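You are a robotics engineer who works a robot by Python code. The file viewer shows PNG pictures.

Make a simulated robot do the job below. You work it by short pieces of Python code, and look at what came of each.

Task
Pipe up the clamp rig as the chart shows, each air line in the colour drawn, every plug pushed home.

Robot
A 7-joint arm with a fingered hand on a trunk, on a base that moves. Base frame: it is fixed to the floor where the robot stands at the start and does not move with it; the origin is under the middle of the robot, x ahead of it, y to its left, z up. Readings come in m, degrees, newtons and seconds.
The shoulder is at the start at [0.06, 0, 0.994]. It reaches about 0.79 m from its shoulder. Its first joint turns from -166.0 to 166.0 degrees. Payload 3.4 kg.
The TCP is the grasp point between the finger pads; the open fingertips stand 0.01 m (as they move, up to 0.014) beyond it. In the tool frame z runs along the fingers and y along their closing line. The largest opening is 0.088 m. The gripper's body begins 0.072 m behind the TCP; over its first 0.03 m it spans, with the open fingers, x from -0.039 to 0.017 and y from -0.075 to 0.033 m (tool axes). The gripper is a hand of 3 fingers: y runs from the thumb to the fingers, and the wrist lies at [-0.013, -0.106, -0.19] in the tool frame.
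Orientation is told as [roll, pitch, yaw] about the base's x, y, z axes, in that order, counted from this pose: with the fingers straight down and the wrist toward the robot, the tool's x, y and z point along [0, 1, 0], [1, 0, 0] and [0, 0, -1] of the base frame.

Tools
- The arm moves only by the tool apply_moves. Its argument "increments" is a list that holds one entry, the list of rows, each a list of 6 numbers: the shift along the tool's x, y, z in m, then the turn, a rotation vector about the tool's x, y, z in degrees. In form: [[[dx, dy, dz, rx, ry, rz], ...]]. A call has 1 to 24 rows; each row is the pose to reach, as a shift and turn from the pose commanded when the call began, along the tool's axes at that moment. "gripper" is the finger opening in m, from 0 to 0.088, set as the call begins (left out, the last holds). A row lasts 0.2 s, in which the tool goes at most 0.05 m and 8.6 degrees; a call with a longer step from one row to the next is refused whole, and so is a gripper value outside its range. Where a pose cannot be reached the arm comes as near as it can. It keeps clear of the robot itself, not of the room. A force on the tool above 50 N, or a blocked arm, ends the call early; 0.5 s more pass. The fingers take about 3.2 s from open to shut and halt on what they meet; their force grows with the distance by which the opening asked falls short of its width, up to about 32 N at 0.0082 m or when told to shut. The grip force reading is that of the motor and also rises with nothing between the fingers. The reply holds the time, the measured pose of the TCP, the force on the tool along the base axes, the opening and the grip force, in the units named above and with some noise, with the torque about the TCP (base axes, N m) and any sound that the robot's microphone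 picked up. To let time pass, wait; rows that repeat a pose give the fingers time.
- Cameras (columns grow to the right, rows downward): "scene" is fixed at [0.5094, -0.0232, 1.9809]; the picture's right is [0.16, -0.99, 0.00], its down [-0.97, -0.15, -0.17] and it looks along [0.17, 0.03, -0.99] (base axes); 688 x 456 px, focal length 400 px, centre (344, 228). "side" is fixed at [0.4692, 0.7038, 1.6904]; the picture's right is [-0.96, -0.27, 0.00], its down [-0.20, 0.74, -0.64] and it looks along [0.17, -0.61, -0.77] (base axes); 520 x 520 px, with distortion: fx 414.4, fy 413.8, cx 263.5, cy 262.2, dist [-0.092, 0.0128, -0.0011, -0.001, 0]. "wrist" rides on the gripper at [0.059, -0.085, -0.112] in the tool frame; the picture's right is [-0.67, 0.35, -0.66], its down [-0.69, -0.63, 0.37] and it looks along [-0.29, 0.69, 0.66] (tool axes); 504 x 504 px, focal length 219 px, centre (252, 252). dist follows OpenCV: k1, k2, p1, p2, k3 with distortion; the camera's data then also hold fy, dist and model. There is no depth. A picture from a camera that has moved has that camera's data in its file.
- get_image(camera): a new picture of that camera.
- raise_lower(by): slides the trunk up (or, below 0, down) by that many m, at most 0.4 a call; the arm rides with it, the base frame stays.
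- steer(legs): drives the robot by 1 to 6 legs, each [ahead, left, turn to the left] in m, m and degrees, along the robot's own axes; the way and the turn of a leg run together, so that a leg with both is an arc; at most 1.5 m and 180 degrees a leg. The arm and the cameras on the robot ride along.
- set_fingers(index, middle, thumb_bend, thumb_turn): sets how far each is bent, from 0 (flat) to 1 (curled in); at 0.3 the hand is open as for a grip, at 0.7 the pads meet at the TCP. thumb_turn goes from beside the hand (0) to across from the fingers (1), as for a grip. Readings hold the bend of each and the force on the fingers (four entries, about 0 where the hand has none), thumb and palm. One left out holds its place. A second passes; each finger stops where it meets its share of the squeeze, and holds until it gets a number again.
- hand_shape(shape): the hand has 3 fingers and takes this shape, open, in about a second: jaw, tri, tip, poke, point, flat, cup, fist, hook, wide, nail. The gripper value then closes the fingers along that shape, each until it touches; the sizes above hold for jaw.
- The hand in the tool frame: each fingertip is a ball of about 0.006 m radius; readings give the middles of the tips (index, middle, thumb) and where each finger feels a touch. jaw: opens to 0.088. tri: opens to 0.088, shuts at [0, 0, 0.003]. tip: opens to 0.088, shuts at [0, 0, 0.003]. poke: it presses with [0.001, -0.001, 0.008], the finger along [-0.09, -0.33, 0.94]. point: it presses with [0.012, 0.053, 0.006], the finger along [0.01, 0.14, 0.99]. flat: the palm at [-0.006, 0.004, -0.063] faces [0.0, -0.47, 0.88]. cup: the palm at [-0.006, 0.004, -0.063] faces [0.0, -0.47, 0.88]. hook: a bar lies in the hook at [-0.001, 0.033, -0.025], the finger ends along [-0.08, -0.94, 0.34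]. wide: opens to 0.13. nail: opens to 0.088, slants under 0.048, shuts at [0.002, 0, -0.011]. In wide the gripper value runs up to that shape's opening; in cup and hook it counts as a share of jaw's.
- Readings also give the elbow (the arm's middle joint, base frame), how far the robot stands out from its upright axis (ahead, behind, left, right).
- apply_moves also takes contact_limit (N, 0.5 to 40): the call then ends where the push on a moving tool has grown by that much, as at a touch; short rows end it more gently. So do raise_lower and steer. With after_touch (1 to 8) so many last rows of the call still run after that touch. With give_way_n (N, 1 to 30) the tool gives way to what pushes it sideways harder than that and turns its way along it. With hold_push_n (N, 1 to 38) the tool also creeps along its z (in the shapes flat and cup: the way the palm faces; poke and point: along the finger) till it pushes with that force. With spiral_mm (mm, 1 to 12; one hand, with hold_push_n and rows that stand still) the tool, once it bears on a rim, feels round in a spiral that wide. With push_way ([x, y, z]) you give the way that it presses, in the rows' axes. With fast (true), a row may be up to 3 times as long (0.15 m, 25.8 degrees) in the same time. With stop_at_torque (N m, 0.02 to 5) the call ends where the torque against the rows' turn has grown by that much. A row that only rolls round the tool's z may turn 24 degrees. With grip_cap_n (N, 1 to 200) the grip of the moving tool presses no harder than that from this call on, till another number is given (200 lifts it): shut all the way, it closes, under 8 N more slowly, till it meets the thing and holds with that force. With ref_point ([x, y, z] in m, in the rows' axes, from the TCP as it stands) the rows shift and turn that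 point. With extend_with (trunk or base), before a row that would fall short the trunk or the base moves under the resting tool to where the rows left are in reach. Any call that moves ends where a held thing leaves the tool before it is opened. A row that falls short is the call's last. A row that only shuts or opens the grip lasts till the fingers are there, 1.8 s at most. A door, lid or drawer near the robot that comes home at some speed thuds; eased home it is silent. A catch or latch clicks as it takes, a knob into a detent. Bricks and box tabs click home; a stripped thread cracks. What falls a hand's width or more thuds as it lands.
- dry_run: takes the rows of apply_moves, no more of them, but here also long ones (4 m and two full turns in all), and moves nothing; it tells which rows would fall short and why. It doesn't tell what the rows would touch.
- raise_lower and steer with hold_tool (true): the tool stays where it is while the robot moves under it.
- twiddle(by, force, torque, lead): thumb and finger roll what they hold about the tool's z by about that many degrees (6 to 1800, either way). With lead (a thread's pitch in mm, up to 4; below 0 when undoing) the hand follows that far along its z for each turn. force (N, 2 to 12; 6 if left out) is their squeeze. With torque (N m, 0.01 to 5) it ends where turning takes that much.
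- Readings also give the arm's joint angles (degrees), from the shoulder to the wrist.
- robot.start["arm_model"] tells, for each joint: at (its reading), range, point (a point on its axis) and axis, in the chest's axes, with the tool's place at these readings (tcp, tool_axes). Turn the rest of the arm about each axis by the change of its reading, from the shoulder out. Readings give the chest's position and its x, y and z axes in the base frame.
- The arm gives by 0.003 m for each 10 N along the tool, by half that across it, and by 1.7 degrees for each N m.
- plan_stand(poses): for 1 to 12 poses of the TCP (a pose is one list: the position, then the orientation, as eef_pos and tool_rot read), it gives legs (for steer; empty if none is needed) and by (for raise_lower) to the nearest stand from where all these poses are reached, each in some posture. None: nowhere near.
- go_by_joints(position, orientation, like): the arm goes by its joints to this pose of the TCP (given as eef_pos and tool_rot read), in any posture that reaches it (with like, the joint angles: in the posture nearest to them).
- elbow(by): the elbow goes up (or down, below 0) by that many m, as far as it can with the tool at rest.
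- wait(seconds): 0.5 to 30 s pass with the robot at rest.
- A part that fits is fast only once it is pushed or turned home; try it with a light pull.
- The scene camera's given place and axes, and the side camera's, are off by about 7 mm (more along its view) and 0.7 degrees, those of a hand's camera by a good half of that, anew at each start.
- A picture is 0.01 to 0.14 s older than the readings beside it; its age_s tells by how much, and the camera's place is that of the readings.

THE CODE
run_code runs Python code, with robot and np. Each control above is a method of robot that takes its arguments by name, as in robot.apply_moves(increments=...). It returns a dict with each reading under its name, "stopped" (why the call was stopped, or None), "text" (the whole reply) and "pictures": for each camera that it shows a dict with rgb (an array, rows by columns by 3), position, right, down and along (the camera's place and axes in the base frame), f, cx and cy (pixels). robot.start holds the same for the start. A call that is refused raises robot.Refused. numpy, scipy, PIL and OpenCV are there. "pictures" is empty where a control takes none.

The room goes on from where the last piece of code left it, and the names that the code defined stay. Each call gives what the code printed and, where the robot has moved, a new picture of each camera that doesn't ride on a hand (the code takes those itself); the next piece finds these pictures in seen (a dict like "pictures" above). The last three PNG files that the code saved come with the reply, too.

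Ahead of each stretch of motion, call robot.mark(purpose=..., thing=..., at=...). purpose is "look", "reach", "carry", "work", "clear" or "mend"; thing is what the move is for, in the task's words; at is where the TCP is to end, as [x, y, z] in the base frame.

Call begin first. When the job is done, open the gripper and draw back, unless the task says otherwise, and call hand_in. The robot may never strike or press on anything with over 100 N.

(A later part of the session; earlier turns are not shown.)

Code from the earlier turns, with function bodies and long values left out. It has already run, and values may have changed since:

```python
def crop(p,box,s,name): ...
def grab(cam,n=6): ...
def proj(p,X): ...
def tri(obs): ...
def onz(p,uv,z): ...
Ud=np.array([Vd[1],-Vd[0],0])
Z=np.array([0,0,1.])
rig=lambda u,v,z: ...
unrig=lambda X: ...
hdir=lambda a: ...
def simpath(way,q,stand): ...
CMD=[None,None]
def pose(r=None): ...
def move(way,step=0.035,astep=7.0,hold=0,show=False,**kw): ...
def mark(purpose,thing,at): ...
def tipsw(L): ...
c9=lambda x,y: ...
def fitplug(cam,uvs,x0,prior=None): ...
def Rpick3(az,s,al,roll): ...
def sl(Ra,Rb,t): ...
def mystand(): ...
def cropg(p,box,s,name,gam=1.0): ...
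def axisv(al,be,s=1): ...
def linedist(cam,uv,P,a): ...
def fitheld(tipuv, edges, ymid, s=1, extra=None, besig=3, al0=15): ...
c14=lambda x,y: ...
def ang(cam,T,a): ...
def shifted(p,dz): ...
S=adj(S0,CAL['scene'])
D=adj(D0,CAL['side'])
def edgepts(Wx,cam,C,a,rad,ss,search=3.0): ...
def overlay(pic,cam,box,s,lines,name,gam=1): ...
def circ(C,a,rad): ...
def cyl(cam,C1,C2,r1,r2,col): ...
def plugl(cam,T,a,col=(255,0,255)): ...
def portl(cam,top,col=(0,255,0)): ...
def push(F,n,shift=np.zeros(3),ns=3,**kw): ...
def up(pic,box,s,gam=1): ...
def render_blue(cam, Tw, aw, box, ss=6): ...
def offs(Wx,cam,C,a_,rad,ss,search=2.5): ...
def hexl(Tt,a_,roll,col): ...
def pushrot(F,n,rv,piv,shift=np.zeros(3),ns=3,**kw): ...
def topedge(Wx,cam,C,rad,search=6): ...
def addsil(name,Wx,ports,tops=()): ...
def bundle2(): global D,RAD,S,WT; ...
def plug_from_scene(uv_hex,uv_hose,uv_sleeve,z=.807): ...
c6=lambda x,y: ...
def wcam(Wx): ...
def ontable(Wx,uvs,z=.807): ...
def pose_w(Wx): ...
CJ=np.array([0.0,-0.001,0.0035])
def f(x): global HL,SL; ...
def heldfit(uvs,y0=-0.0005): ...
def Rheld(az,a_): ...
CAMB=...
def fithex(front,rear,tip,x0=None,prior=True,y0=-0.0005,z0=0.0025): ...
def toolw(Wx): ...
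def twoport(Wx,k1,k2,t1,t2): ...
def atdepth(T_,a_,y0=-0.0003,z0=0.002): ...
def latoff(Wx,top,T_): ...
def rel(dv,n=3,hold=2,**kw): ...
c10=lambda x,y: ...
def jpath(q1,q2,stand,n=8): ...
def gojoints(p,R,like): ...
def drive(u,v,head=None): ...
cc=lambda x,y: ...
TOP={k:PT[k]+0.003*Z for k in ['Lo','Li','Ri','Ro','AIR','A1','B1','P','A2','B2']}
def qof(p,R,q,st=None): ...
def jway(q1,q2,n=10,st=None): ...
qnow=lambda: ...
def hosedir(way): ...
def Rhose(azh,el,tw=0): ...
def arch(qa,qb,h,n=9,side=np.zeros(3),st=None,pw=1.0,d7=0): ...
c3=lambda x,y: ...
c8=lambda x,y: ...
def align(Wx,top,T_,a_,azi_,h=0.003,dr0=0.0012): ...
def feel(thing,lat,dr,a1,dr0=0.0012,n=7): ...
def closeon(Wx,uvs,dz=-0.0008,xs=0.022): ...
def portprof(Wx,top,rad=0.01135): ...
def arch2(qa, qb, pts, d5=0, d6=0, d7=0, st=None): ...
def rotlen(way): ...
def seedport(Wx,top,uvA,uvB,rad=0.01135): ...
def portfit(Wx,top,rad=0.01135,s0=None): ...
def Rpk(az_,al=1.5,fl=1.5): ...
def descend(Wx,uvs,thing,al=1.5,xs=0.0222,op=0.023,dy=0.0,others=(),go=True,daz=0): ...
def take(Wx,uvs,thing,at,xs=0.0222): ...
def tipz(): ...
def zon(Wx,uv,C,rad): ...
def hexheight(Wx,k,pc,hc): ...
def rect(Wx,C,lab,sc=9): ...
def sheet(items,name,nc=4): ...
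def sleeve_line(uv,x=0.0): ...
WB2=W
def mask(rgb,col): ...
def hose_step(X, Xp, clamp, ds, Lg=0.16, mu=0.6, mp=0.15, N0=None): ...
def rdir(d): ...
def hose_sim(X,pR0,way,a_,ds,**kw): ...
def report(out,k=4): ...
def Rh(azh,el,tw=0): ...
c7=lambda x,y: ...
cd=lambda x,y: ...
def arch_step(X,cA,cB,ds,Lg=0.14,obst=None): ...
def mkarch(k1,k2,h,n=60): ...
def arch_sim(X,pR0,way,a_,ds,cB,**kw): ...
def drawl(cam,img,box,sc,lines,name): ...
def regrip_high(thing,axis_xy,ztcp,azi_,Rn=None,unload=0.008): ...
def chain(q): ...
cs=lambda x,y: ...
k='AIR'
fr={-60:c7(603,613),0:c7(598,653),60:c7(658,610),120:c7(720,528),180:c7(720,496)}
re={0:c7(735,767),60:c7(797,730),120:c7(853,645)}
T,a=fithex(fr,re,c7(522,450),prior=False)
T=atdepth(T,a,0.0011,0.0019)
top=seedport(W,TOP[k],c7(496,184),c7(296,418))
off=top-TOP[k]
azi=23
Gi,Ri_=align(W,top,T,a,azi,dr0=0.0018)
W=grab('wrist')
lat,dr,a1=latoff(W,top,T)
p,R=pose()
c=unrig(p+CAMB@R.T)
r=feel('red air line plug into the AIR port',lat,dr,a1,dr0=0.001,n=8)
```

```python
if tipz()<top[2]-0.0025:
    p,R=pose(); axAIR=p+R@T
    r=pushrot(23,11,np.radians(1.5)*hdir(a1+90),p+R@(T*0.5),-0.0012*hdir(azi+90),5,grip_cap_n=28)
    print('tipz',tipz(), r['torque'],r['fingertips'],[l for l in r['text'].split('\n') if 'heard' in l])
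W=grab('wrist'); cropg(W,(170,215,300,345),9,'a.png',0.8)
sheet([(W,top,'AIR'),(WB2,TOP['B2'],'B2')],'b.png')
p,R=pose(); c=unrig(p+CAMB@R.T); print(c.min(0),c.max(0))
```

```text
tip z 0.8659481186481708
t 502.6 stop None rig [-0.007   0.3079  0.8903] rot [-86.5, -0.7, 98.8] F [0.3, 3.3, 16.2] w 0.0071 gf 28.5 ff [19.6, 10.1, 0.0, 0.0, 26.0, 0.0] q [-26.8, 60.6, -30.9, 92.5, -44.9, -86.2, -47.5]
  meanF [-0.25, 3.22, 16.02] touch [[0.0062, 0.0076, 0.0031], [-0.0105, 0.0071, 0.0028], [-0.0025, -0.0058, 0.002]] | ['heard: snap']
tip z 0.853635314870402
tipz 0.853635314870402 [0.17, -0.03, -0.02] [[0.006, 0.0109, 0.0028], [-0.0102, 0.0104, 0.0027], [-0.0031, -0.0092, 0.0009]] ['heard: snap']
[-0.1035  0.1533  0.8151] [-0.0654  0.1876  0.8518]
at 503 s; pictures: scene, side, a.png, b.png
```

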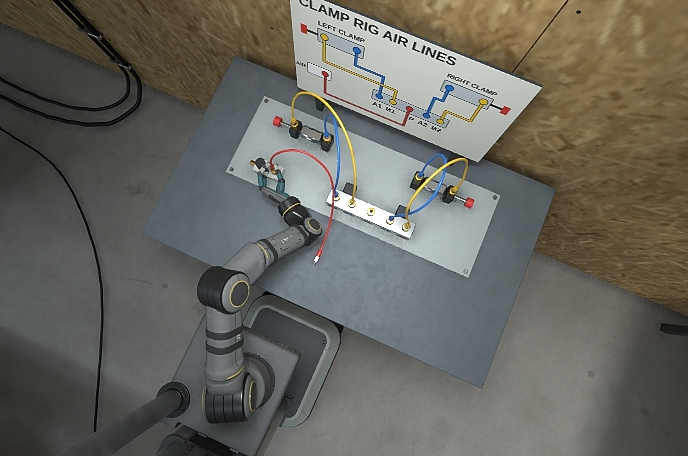

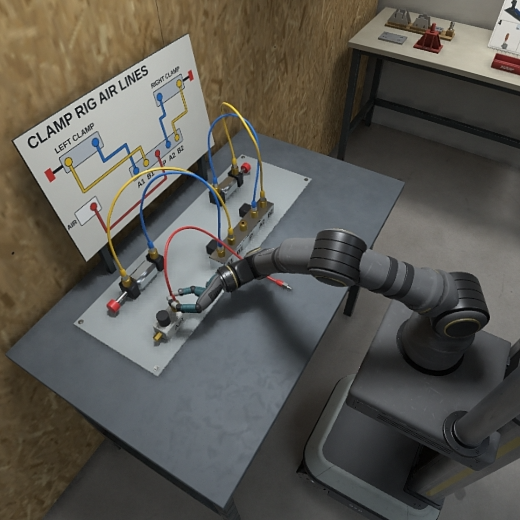

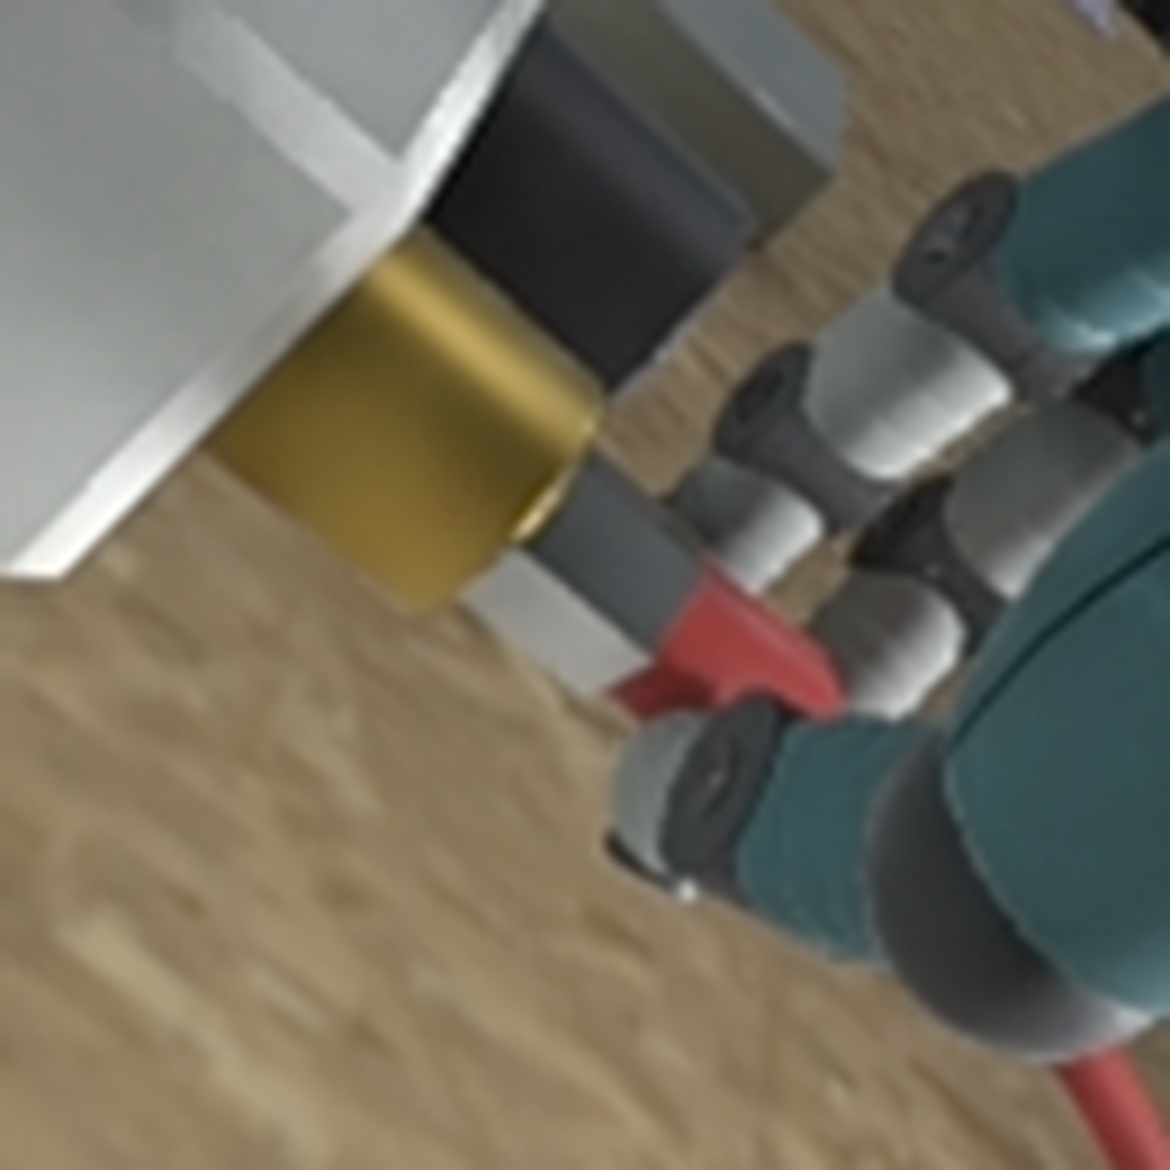

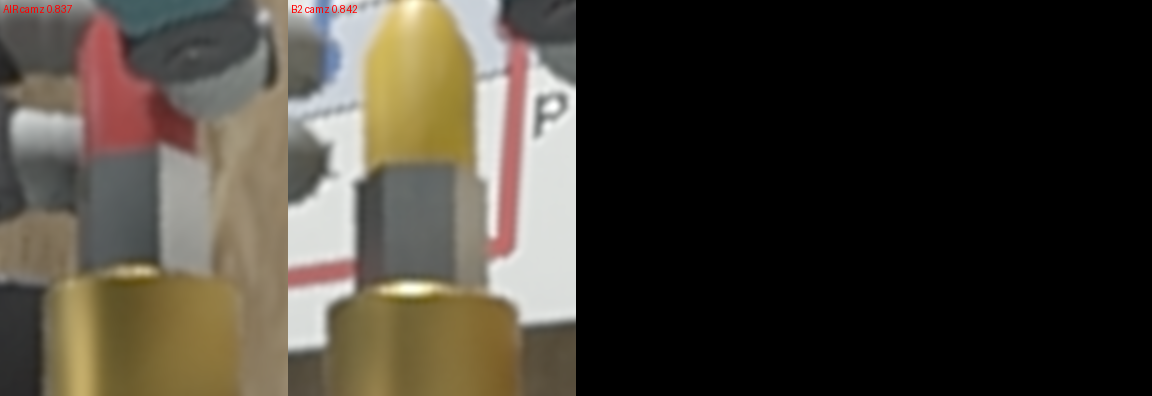

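```python
Wb0=W; p,R=pose()
mark('work','light pull on the red air line plug in the AIR port',p+0.003*Z)
r=rel(0.012*Z+0.001*hdir(azi+90),n=3,hold=2,grip_cap_n=16); print(r['fingertips'],r.get('touch'))
W=grab('wrist')
sheet([(Wb0,top,'AIR'),(W,top,'AIR pulled'),(WB2,TOP['B2'],'B2')],'b.png')
Sx=grab('scene'); crop(Sx,(290,215,350,275),16,'s.png')
Dx=grab('side'); crop(Dx,(250,255,310,315),16,'d.png')
```

```text
t 503.8 stop None rig [-0.0062  0.3066  0.895 ] rot [-85.8, -0.4, 98.5] F [-0.3, 0.8, -3.2] w 0.0049 gf 15.9 ff [12.6, 5.2, 0.1, 0.1, 18.2, 0.0] q [-27.3, 59.1, -31.4, 93.8, -45.6, -85.5, -46.9]
  meanF [-0.96, 1.01, -1.6] []
[[0.0067, 0.0109, 0.0034], [-0.0082, 0.0087, 0.0032], [0.0011, -0.0097, 0.0026]] [[0.006, 0.008, 0.0032], [-0.007, 0.0056, 0.0031], [0.0004, -0.0058, 0.0028]]
at 504 s; pictures: scene, side, b.png, s.png, d.png
```

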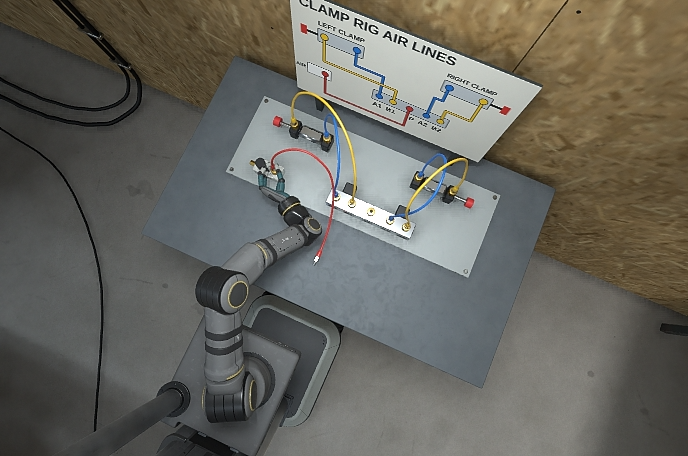

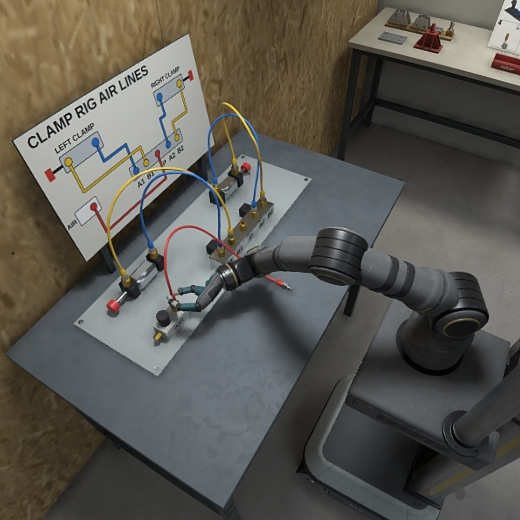

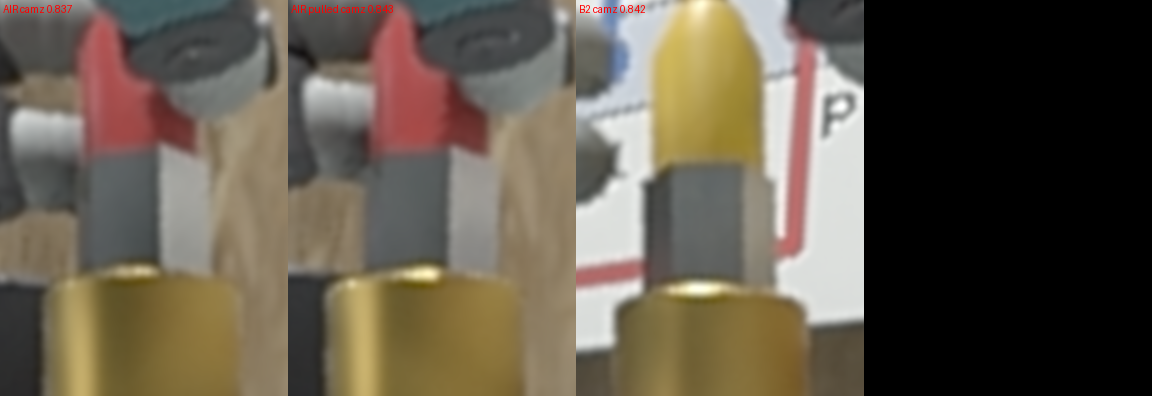

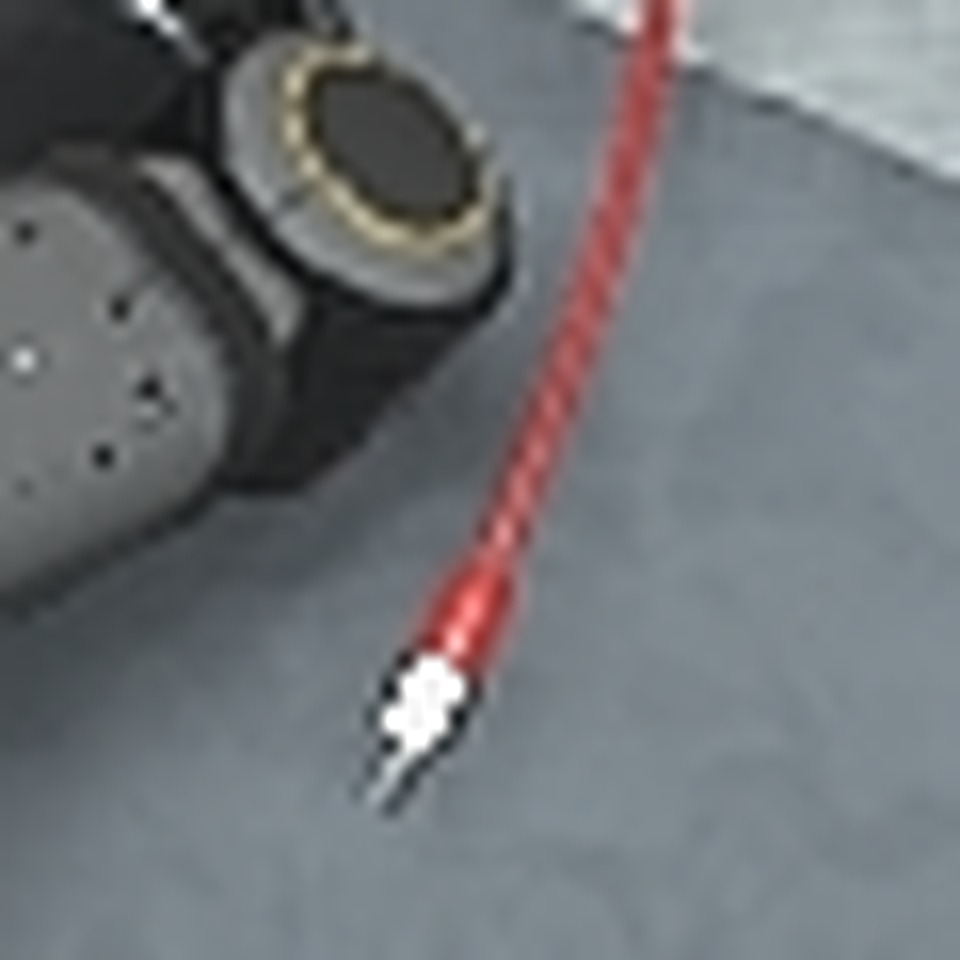

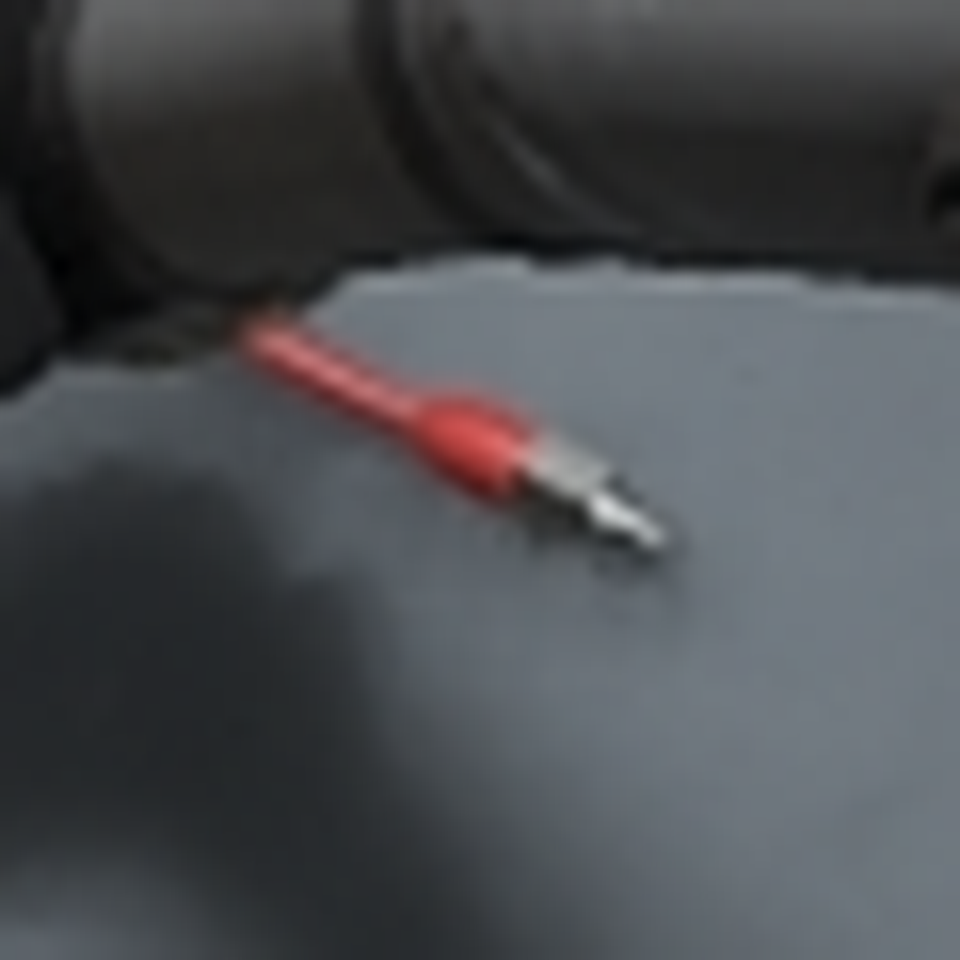

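```python
r=rel(0.002*Z,n=1,hold=2,grip_cap_n=16)
W=grab('wrist')
sheet([(Wb0,top,'AIR'),(W,top,'AIR pulled'),(WB2,TOP['B2'],'B2')],'b.png')
cs=lambda x,y:(290+x/16,215+y/16); cd=lambda x,y:(250+x/16,255+y/16)
for n_,s_,d_ in [('tip',(378,808),(668,548)),('shoulder',(408,742),(590,495)),('hex rear',(445,660),(520,460)),('sleeve end',(495,560),(412,415)),('hose',(545,425),(262,338))]:
    o=tri([(S,cs(*s_)),(D,cd(*d_))]); print(n_,unrig(o[0]),o[1],unrig(onz(S,cs(*s_),0.807)),unrig(onz(D,cd(*d_),0.807)))
sh,az=plug_from_scene(cs(425,700),cs(560,385),cs(470,612)); print(unrig(sh),az)
az=az%360
Rg=Rpk(az); G=sh-.022*hdir(az)-Rg@CJ; G[2]=0.8115; H=G+0.04*Z+0.005*hdir(az)
p,R=pose(); B=p-0.035*hdir(azi)+0.025*Z
RP=Rheld(-4,axisv(4,-2)); GP=TOP['P']+0.016*Z-RP@np.array([0.0372,0.0015,0.003])
for n_,way in {'a':[(B,R),(rig(-0.13,0.22,0.93),sl(R,Rg,0.5)),(rig(-0.17,0.12,0.89),sl(R,Rg,0.9)),(H,Rg)]}.items():
    o=simpath([pose()]+way,qnow(),mystand()); print(o[0],o[1],o[2]); print(o[3][::2].round(0))
    wP=[(G,Rg),(rig(-0.13,0.05,0.93),sl(Rg,RP,0.5)),(GP+0.02*Z-0.04*Ud,sl(Rg,RP,0.95)),(GP,RP)]
    o=simpath([(H,Rg)]+wP,o[0],mystand()); print(o[0],o[1],o[2]); print(o[3][::2].round(0))
```

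```text
t 504.5 stop None rig [-0.0078  0.3068  0.8949] rot [-85.7, -0.3, 98.4] F [-0.9, -0.8, -7.1] w 0.0049 gf 16.5 ff [11.6, 4.4, 0.1, 0.1, 18.1, 0.0] q [-27.5, 58.8, -31.6, 94.0, -45.8, -85.3, -46.8]
  meanF [-2.1, -0.65, -6.47] []
tip [-0.2104  0.0943  0.8056] [np.float64(0.001118757929563115), np.float64(0.0011187579295633544)] [-0.2115  0.0938  0.807 ] [-0.2097  0.0955  0.807 ]
shoulder [-0.1966  0.0941  0.8104] [np.float64(0.0018809706440510718), np.float64(0.0018809706440511564)] [-0.1982  0.0938  0.807 ] [-0.1937  0.0924  0.807 ]
hex rear [-0.1816  0.0937  0.8099] [np.float64(0.00025315831755036834), np.float64(0.00025315831755042694)] [-0.1817  0.0939  0.807 ] [-0.1804  0.0918  0.807 ]
sleeve end [-0.161   0.0931  0.8079] [np.float64(0.000125037846759095), np.float64(0.00012503784675908582)] [-0.1611  0.0931  0.807 ] [-0.1606  0.0925  0.807 ]
hose [-0.1343  0.0947  0.8131] [np.float64(0.0007625542331970021), np.float64(0.0007625542331970992)] [-0.1344  0.095   0.807 ] [-0.1312  0.0909  0.807 ]
shoulder [-0.1953  0.0934  0.807 ] az -178.7229648543054
[-0.1953  0.0934  0.807 ] -178.7229648543054
[ -24.414    48.191   -54.0616   99.4432 -112.4679  -86.4154   34.8219] 25.314754296624358 6.587573060784118e-05
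[[ -30.   50.  -35.  107.  -49.  -88.  -49.]
 [ -35.   38.  -41.  118.  -59.  -81.  -38.]
 [ -39.   30.  -46.  122.  -71.  -73.  -23.]
 [ -41.   25.  -51.  121.  -86.  -68.   -5.]
 [ -41.   25.  -55.  118.  -99.  -69.   12.]
 [ -36.   31.  -57.  111. -107.  -77.   24.]
 [ -29.   41.  -56.  104. -112.  -84.   33.]]
[  1.543   55.0289 -35.7278  98.2884 -48.7764 -91.1909 -43.9428] 23.59892021714647 9.836845443319368e-05
[[ -22.   53.  -50.   99. -108.  -83.   31.]
 [ -24.   44.  -53.  108. -104.  -77.   20.]
 [ -25.   34.  -57.  114. -101.  -74.   10.]
 [ -24.   28.  -58.  117.  -95.  -73.   -2.]
 [ -17.   30.  -54.  119.  -82.  -76.  -18.]
 [  -9.   36.  -49.  117.  -69.  -84.  -32.]
 [  -2.   46.  -41.  109.  -56.  -91.  -42.]]
at 505 s; pictures: scene, side, b.png
```

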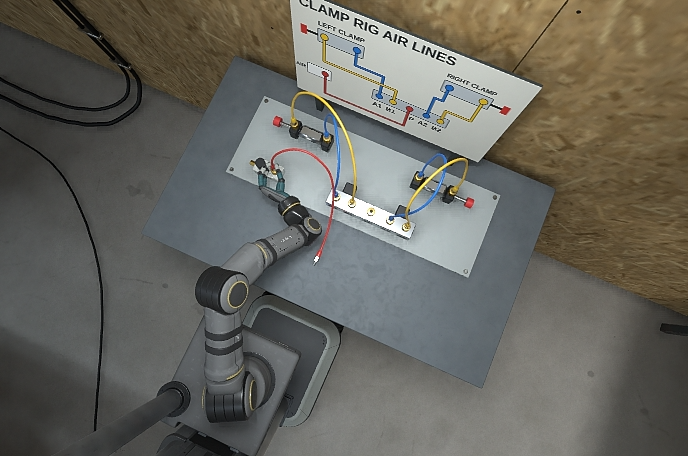

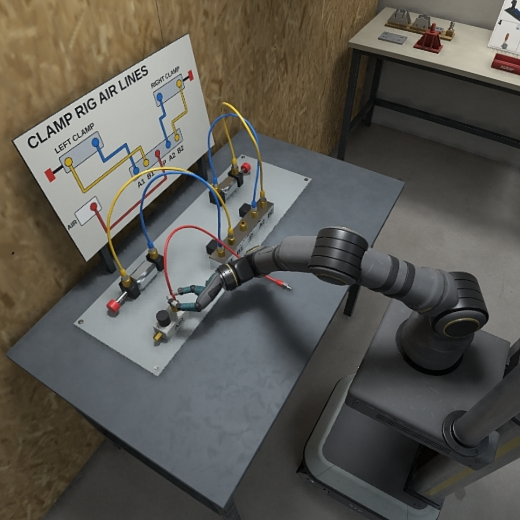

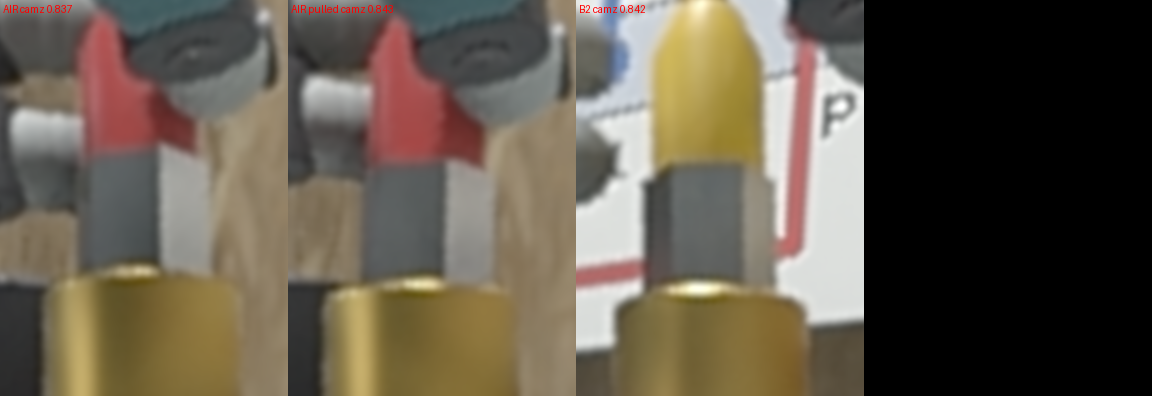

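```python
mark('clear','red air line plug in the AIR port',B)
r=rel(-0.001*Z,n=1,hold=1,gripper=0.026,grip_cap_n=10)
WAIR=grab('wrist'); topAIR=top.copy()
CMD[0]=pose()[0]; p,R=CMD
way=[(B,R),(rig(-0.13,0.22,0.935),sl(R,Rg,0.5)),(rig(-0.175,0.12,0.89),sl(R,Rg,0.9)),(H,Rg)]
r=move(way[:1],step=0.022)
mark('reach','red air line, free plug',G)
r=move(way[1:],step=0.033,astep=6.5,hold=1,gripper=0.032)
W=grab('wrist'); cropg(W,(150,230,280,360),9,'a.png',0.8)
sheet([(WAIR,topAIR,'AIR'),(WB2,TOP['B2'],'B2')],'b.png')
```

```text
t 505.6 stop None rig [-0.0055  0.3075  0.8969] rot [-85.7, -0.4, 98.5] F [0.2, 0.2, -0.7] w 0.0256 gf 0.1 ff [0.0, 0.0, 0.0, 0.0, 0.1, 0.0] q [-27.4, 58.9, -31.5, 93.7, -45.8, -85.3, -46.7]
  meanF None []
t 506.6 stop None rig [-0.0408  0.2929  0.9191] rot [-85.5, -0.3, 98.5] F [0.0, -0.2, 0.0] w 0.0254 gf 0.1 ff [0.1, 0.0, 0.0, 0.0, 0.0, 0.0] q [-29.5, 50.9, -33.9, 105.4, -48.7, -88.4, -49.2]
   off cmd [-0.0008 -0.     -0.0008] [0.2112 0.1843 0.2394]
t 510.3 stop None rig [-0.1798  0.0944  0.8505] rot [1.7, 1.4, 76.8] F [-0.5, -0.4, 0.0] w 0.0304 gf 0.0 ff [0.0, 0.0, 0.1, 0.0, 0.0, 0.0] q [-23.3, 48.0, -52.9, 98.5, -113.3, -86.3, 35.3]
   off cmd [-0.0016 -0.0001 -0.001 ] [0.1433 0.1716 0.1931]
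at 510 s; pictures: scene, side, a.png, b.png
```

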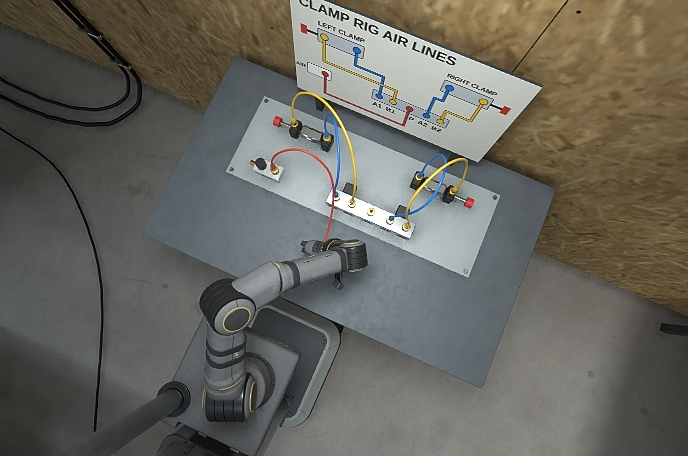

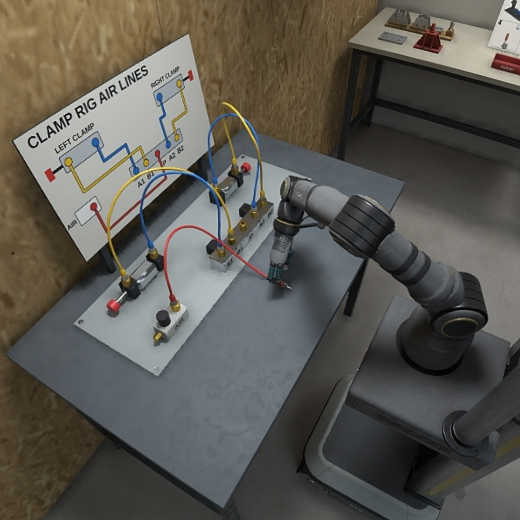

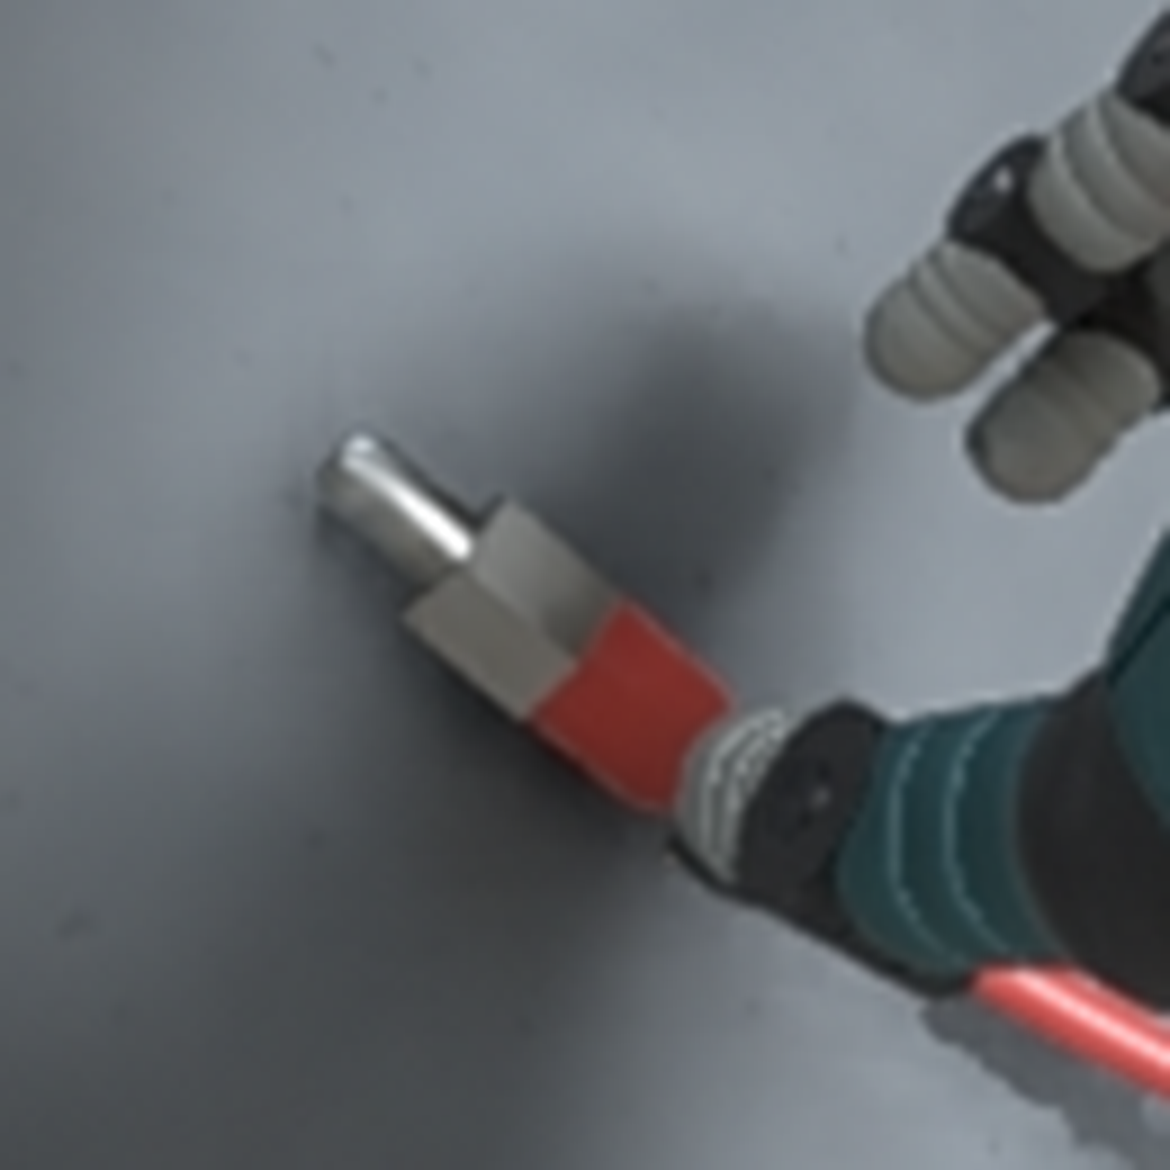

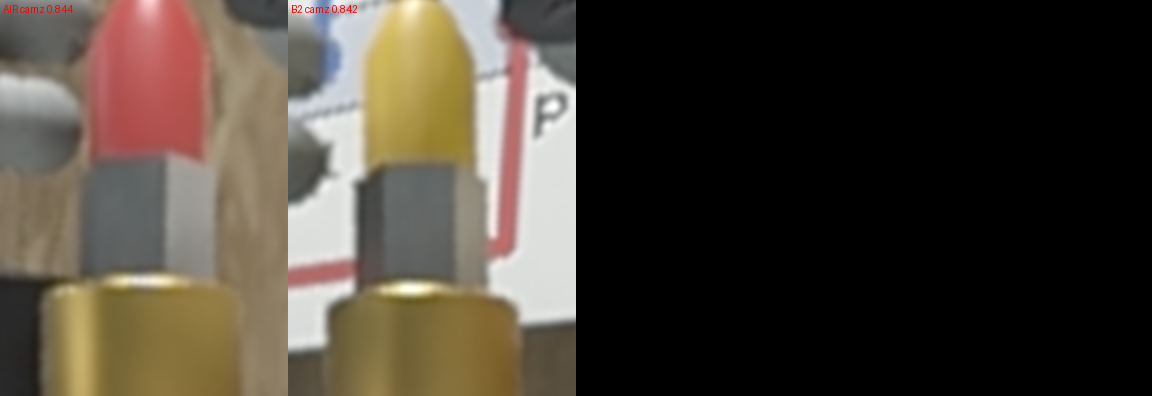

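```python
uvs=[cc(402,614),cc(467,562),cc(508,497),cc(522,722),cc(580,660),cc(625,598),cc(337,456)]
s5,a5=ontable(W,uvs)
p,R=toolw(W)
```

```text
shoulder [0.5814 0.0757 0.807 ] axis [-0.9677  0.252  -0.004 ] eul [-173.8245    0.2295  165.4012] rms 0.7196921391667379
rig [-0.1972  0.0955  0.807 ] az -179.92359303989315
at 510 s; pictures: none, as the robot has not moved
```

```python
T_,a_=fithex({0:uvs[0],60:uvs[1],120:uvs[2]},{0:uvs[3],60:uvs[4],120:uvs[5]},uvs[6],prior=False)
aw=rdir(R@a_); el=np.degrees(np.arcsin(aw[2])); azf=np.degrees(np.arctan2(aw[1],aw[0]))%360; print('el',el,'az',azf,'tip',unrig(p+R@T_))
if abs(el)<4:
    sh,az=descend(W,uvs,'red air line, free plug',dy=-0.0008,daz=(azf-a5%360)/2)
    W=grab('wrist'); cropg(W,(170,230,300,360),9,'a.png',0.8)
```

```text
tip [0.0294 0.003  0.0476] at x=0 [0.     0.0011 0.0445] al 6.1 be 3.7 rms 0.75
el -4.599232896465286 az 178.0175056678717 tip [-0.2108  0.0962  0.8055]
at 510 s; pictures: none, as the robot has not moved
```

```python
sh,az=descend(W,uvs,'red air line, free plug',al=0.0,dy=-0.0012,daz=-1.5)
W=grab('wrist'); cropg(W,(170,230,300,360),9,'a.png',0.8)
```

```text
shoulder [0.5814 0.0757 0.807 ] axis [-0.9677  0.252  -0.004 ] eul [-173.8245    0.2295  165.4012] rms 0.7196921391667379
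rig [-0.1972  0.0955  0.807 ] az -179.92359303989315
cmd-meas [ 0.0017 -0.0002  0.0002]
t 511.9 stop None rig [-0.1745  0.0942  0.8118] rot [0.1, 1.4, 74.3] F [0.3, 0.6, 0.1] w 0.0225 gf 0.1 ff [0.0, 0.0, 0.0, 0.1, 0.0, 0.0] q [-22.0, 52.9, -50.5, 99.5, -107.1, -82.2, 32.0]
   off cmd [ 0.0002 -0.0012  0.    ] [0.1236 0.0687 0.3963]
t 512.7 stop None rig [-0.1737  0.0954  0.8119] rot [0.1, 1.3, 74.3] F [0.1, 1.8, 4.1] w 0.0226 gf 0.1 ff [4.6, 0.1, 0.0, 0.0, 0.1, 0.1] q [-21.9, 53.1, -50.4, 99.4, -107.0, -82.3, 32.0]
  meanF [-0.13, 0.27, 1.53] touch [[0.0099, 0.0185, 0.0102], None, None] | []
at 513 s; pictures: scene, side, a.png
```

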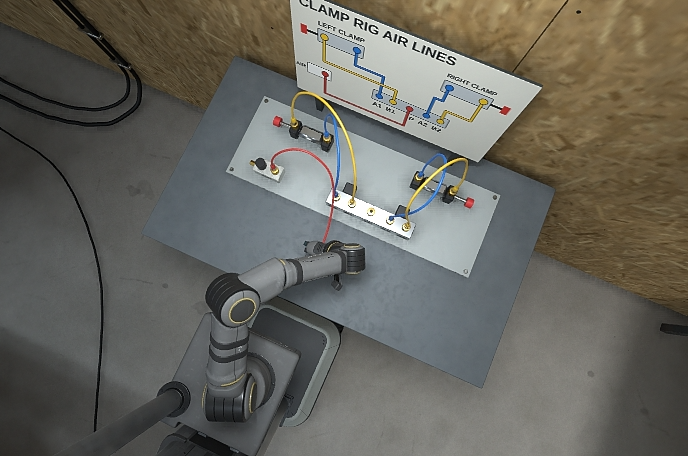

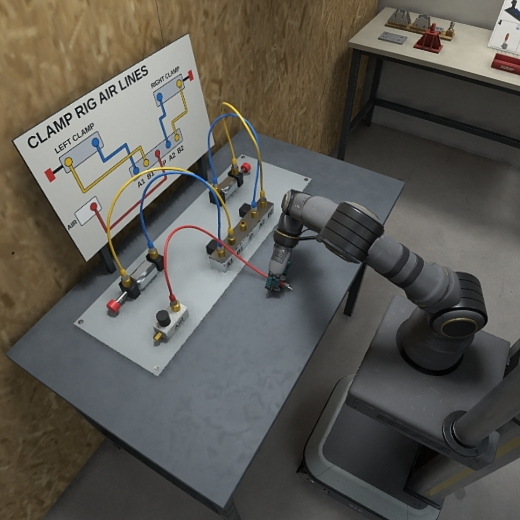

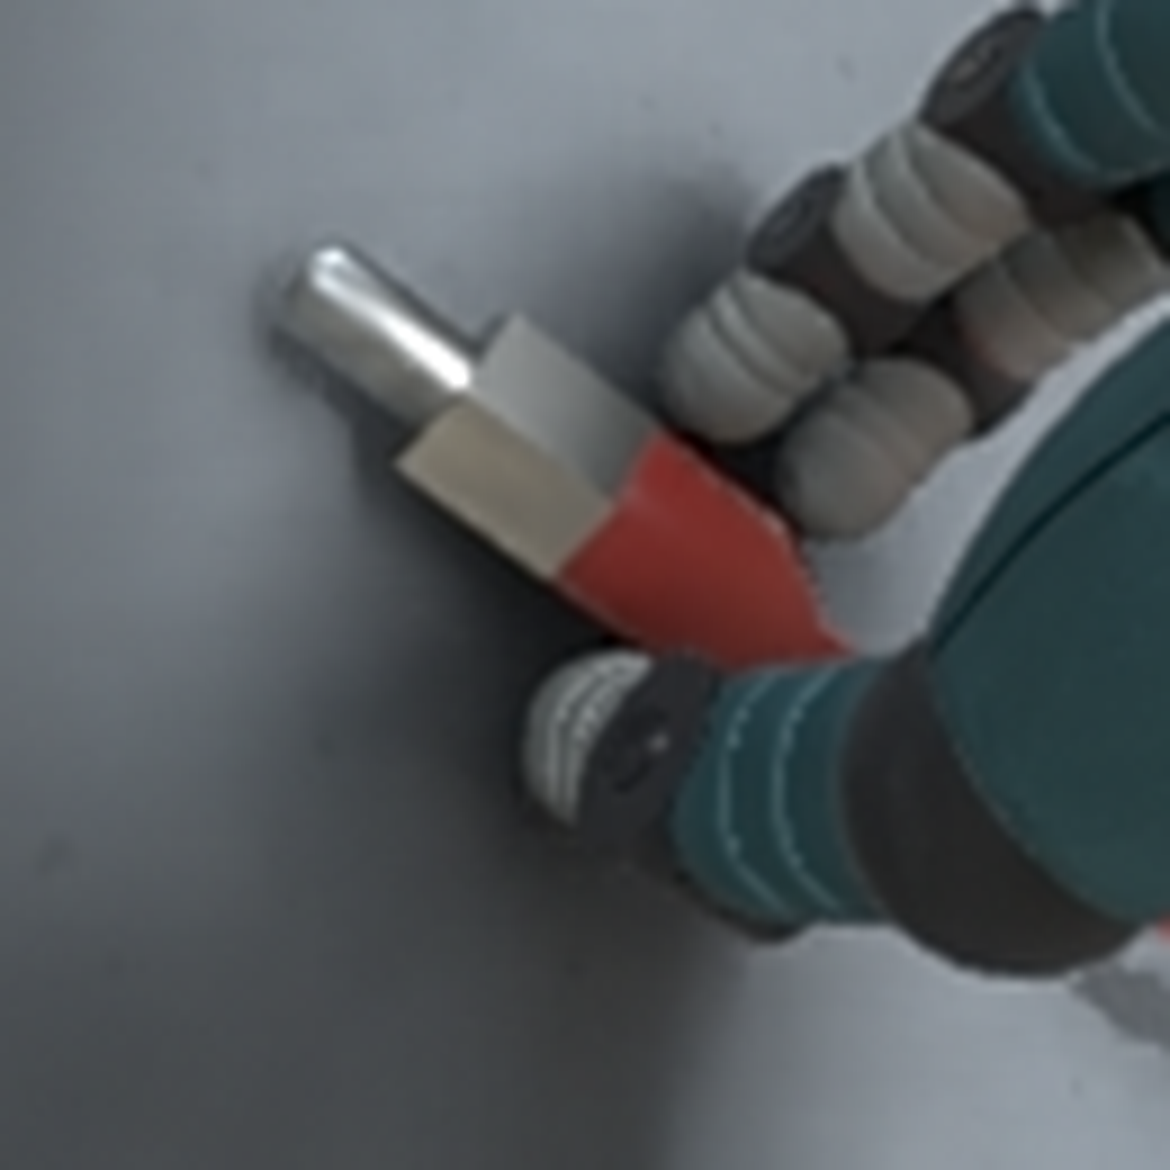

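```python
uvs=[c9(395,464),c9(468,393),c9(519,312),c9(547,582),c9(614,502),c9(660,430),c9(303,272)]
o=take(W,uvs,'red air line, free plug to P',GP,xs=0.023)
W=grab('wrist'); cropg(W,(170,215,300,345),9,'a.png',0.8)
```

```text
shoulder [0.5812 0.0753 0.8071] axis [-0.9798  0.1996 -0.0136] eul [-178.37      0.7777  168.4862] rms 1.2493343611960606
rig [-0.1973  0.0949  0.8071] az -176.83861615773392
shoulder in tool [ 0.0239 -0.001   0.0042] [ 0.9974 -0.0715  0.0029]
t 514.1 stop stopped in row 2: the held thing left the tool; the commanded pose is now the measured one rig [-0.1742  0.0946  0.8114] rot [0.1, 1.4, 74.3] F [-0.5, -1.3, 6.1] w 0.0142 gf 0.1 ff [3.7, 2.0, 0.0, 0.0, 0.0, 0.0] q [-22.0, 52.9, -50.4, 99.8, -107.0, -82.1, 31.8]
  meanF None touch [[0.008, 0.0137, 0.0102], [-0.0053, 0.0124, 0.0109], None] | ['stopped in row 2: the held thing left the tool; the commanded pose is now the measured one']
t 516.0 stop None rig [-0.175   0.0943  0.8105] rot [0.1, 1.4, 74.3] F [-1.1, -0.5, 5.2] w 0.0001 gf 9.9 ff [3.1, 3.2, 0.1, 0.1, 0.4, 0.1] q [-22.1, 52.8, -50.5, 99.9, -107.1, -82.1, 31.8]
  meanF [-1.36, 0.19, 4.73] []
[[0.006, 0.0053, 0.004], [-0.0104, 0.0056, 0.0034], [-0.0009, -0.0093, 0.0053]] [[0.0068, 0.0025, 0.0034], [-0.0068, 0.0043, 0.0109], [0.0061, -0.0065, 0.0038]]
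at 516 s; pictures: scene, side, a.png
```

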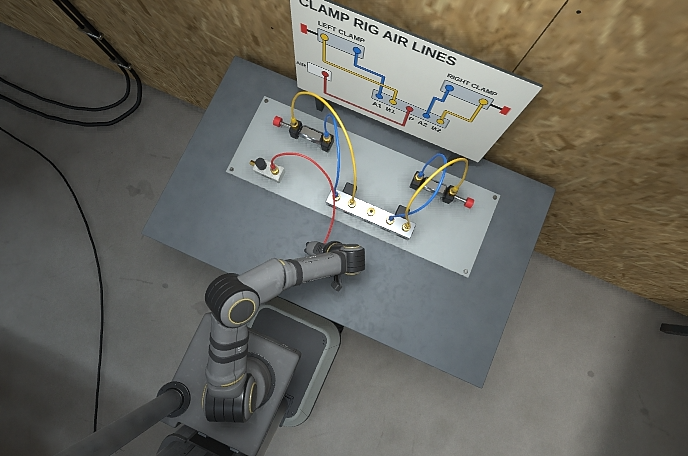

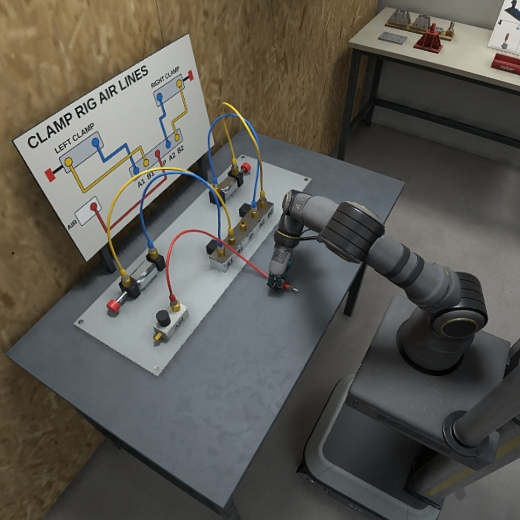

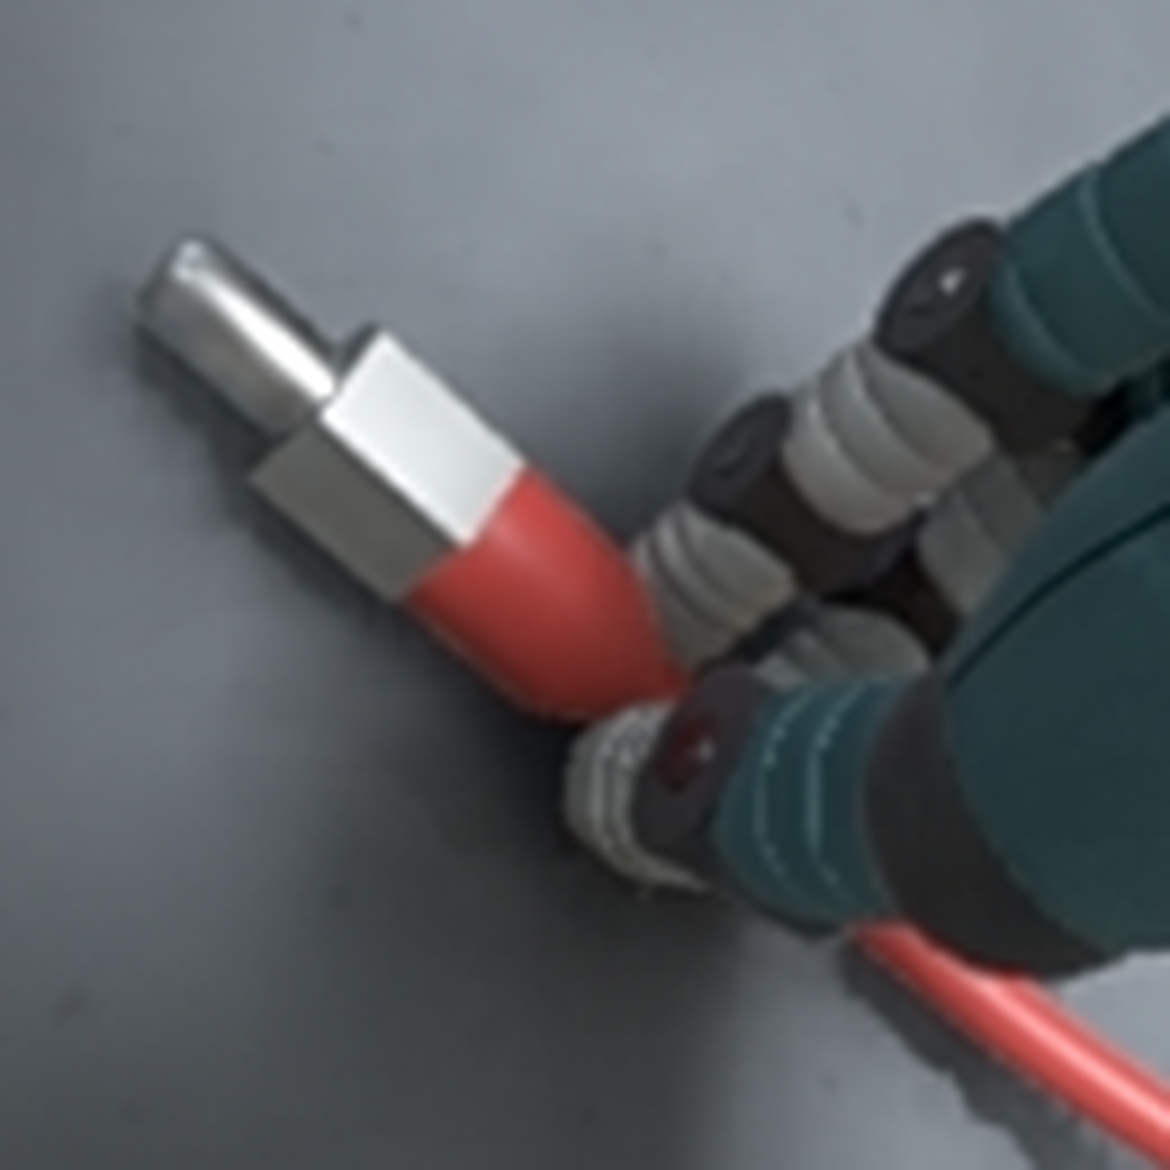

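```python
uvs=[c8(250,478),c8(323,412),c8(385,333),c8(397,605),c8(465,547),c8(528,465),c8(165,265)]
s5,a5=ontable(W,uvs); p,R=toolw(W); x_=R.T@(s5-p); print(x_)
mark('mend','red air line, free plug, new grip on the sleeve',p+(x_[0]-0.0215)*hdir(a5))
CMD[0]=pose()[0]
r=rel(0.0035*Z,n=1,hold=1,gripper=0.024,grip_cap_n=10)
W=grab('wrist'); cropg(W,(170,215,300,345),9,'a.png',0.8)
```

```text
shoulder [0.5661 0.0805 0.8072] axis [-0.9665  0.2567 -0.0038] eul [172.9749   0.2175 165.1238] rms 0.6999770518107272
rig [-0.2132  0.0962  0.8072] az 179.79901084926487
[ 0.0374 -0.001   0.0044]
t 517.0 stop None rig [-0.1745  0.0951  0.8126] rot [0.1, 1.4, 74.3] F [-0.2, -0.2, 0.7] w 0.0256 gf 0.1 ff [0.0, 0.1, 0.0, 0.1, 0.0, 0.0] q [-22.3, 52.5, -50.6, 100.0, -107.3, -82.2, 32.0]
  meanF None []
at 517 s; pictures: scene, side, a.png
```

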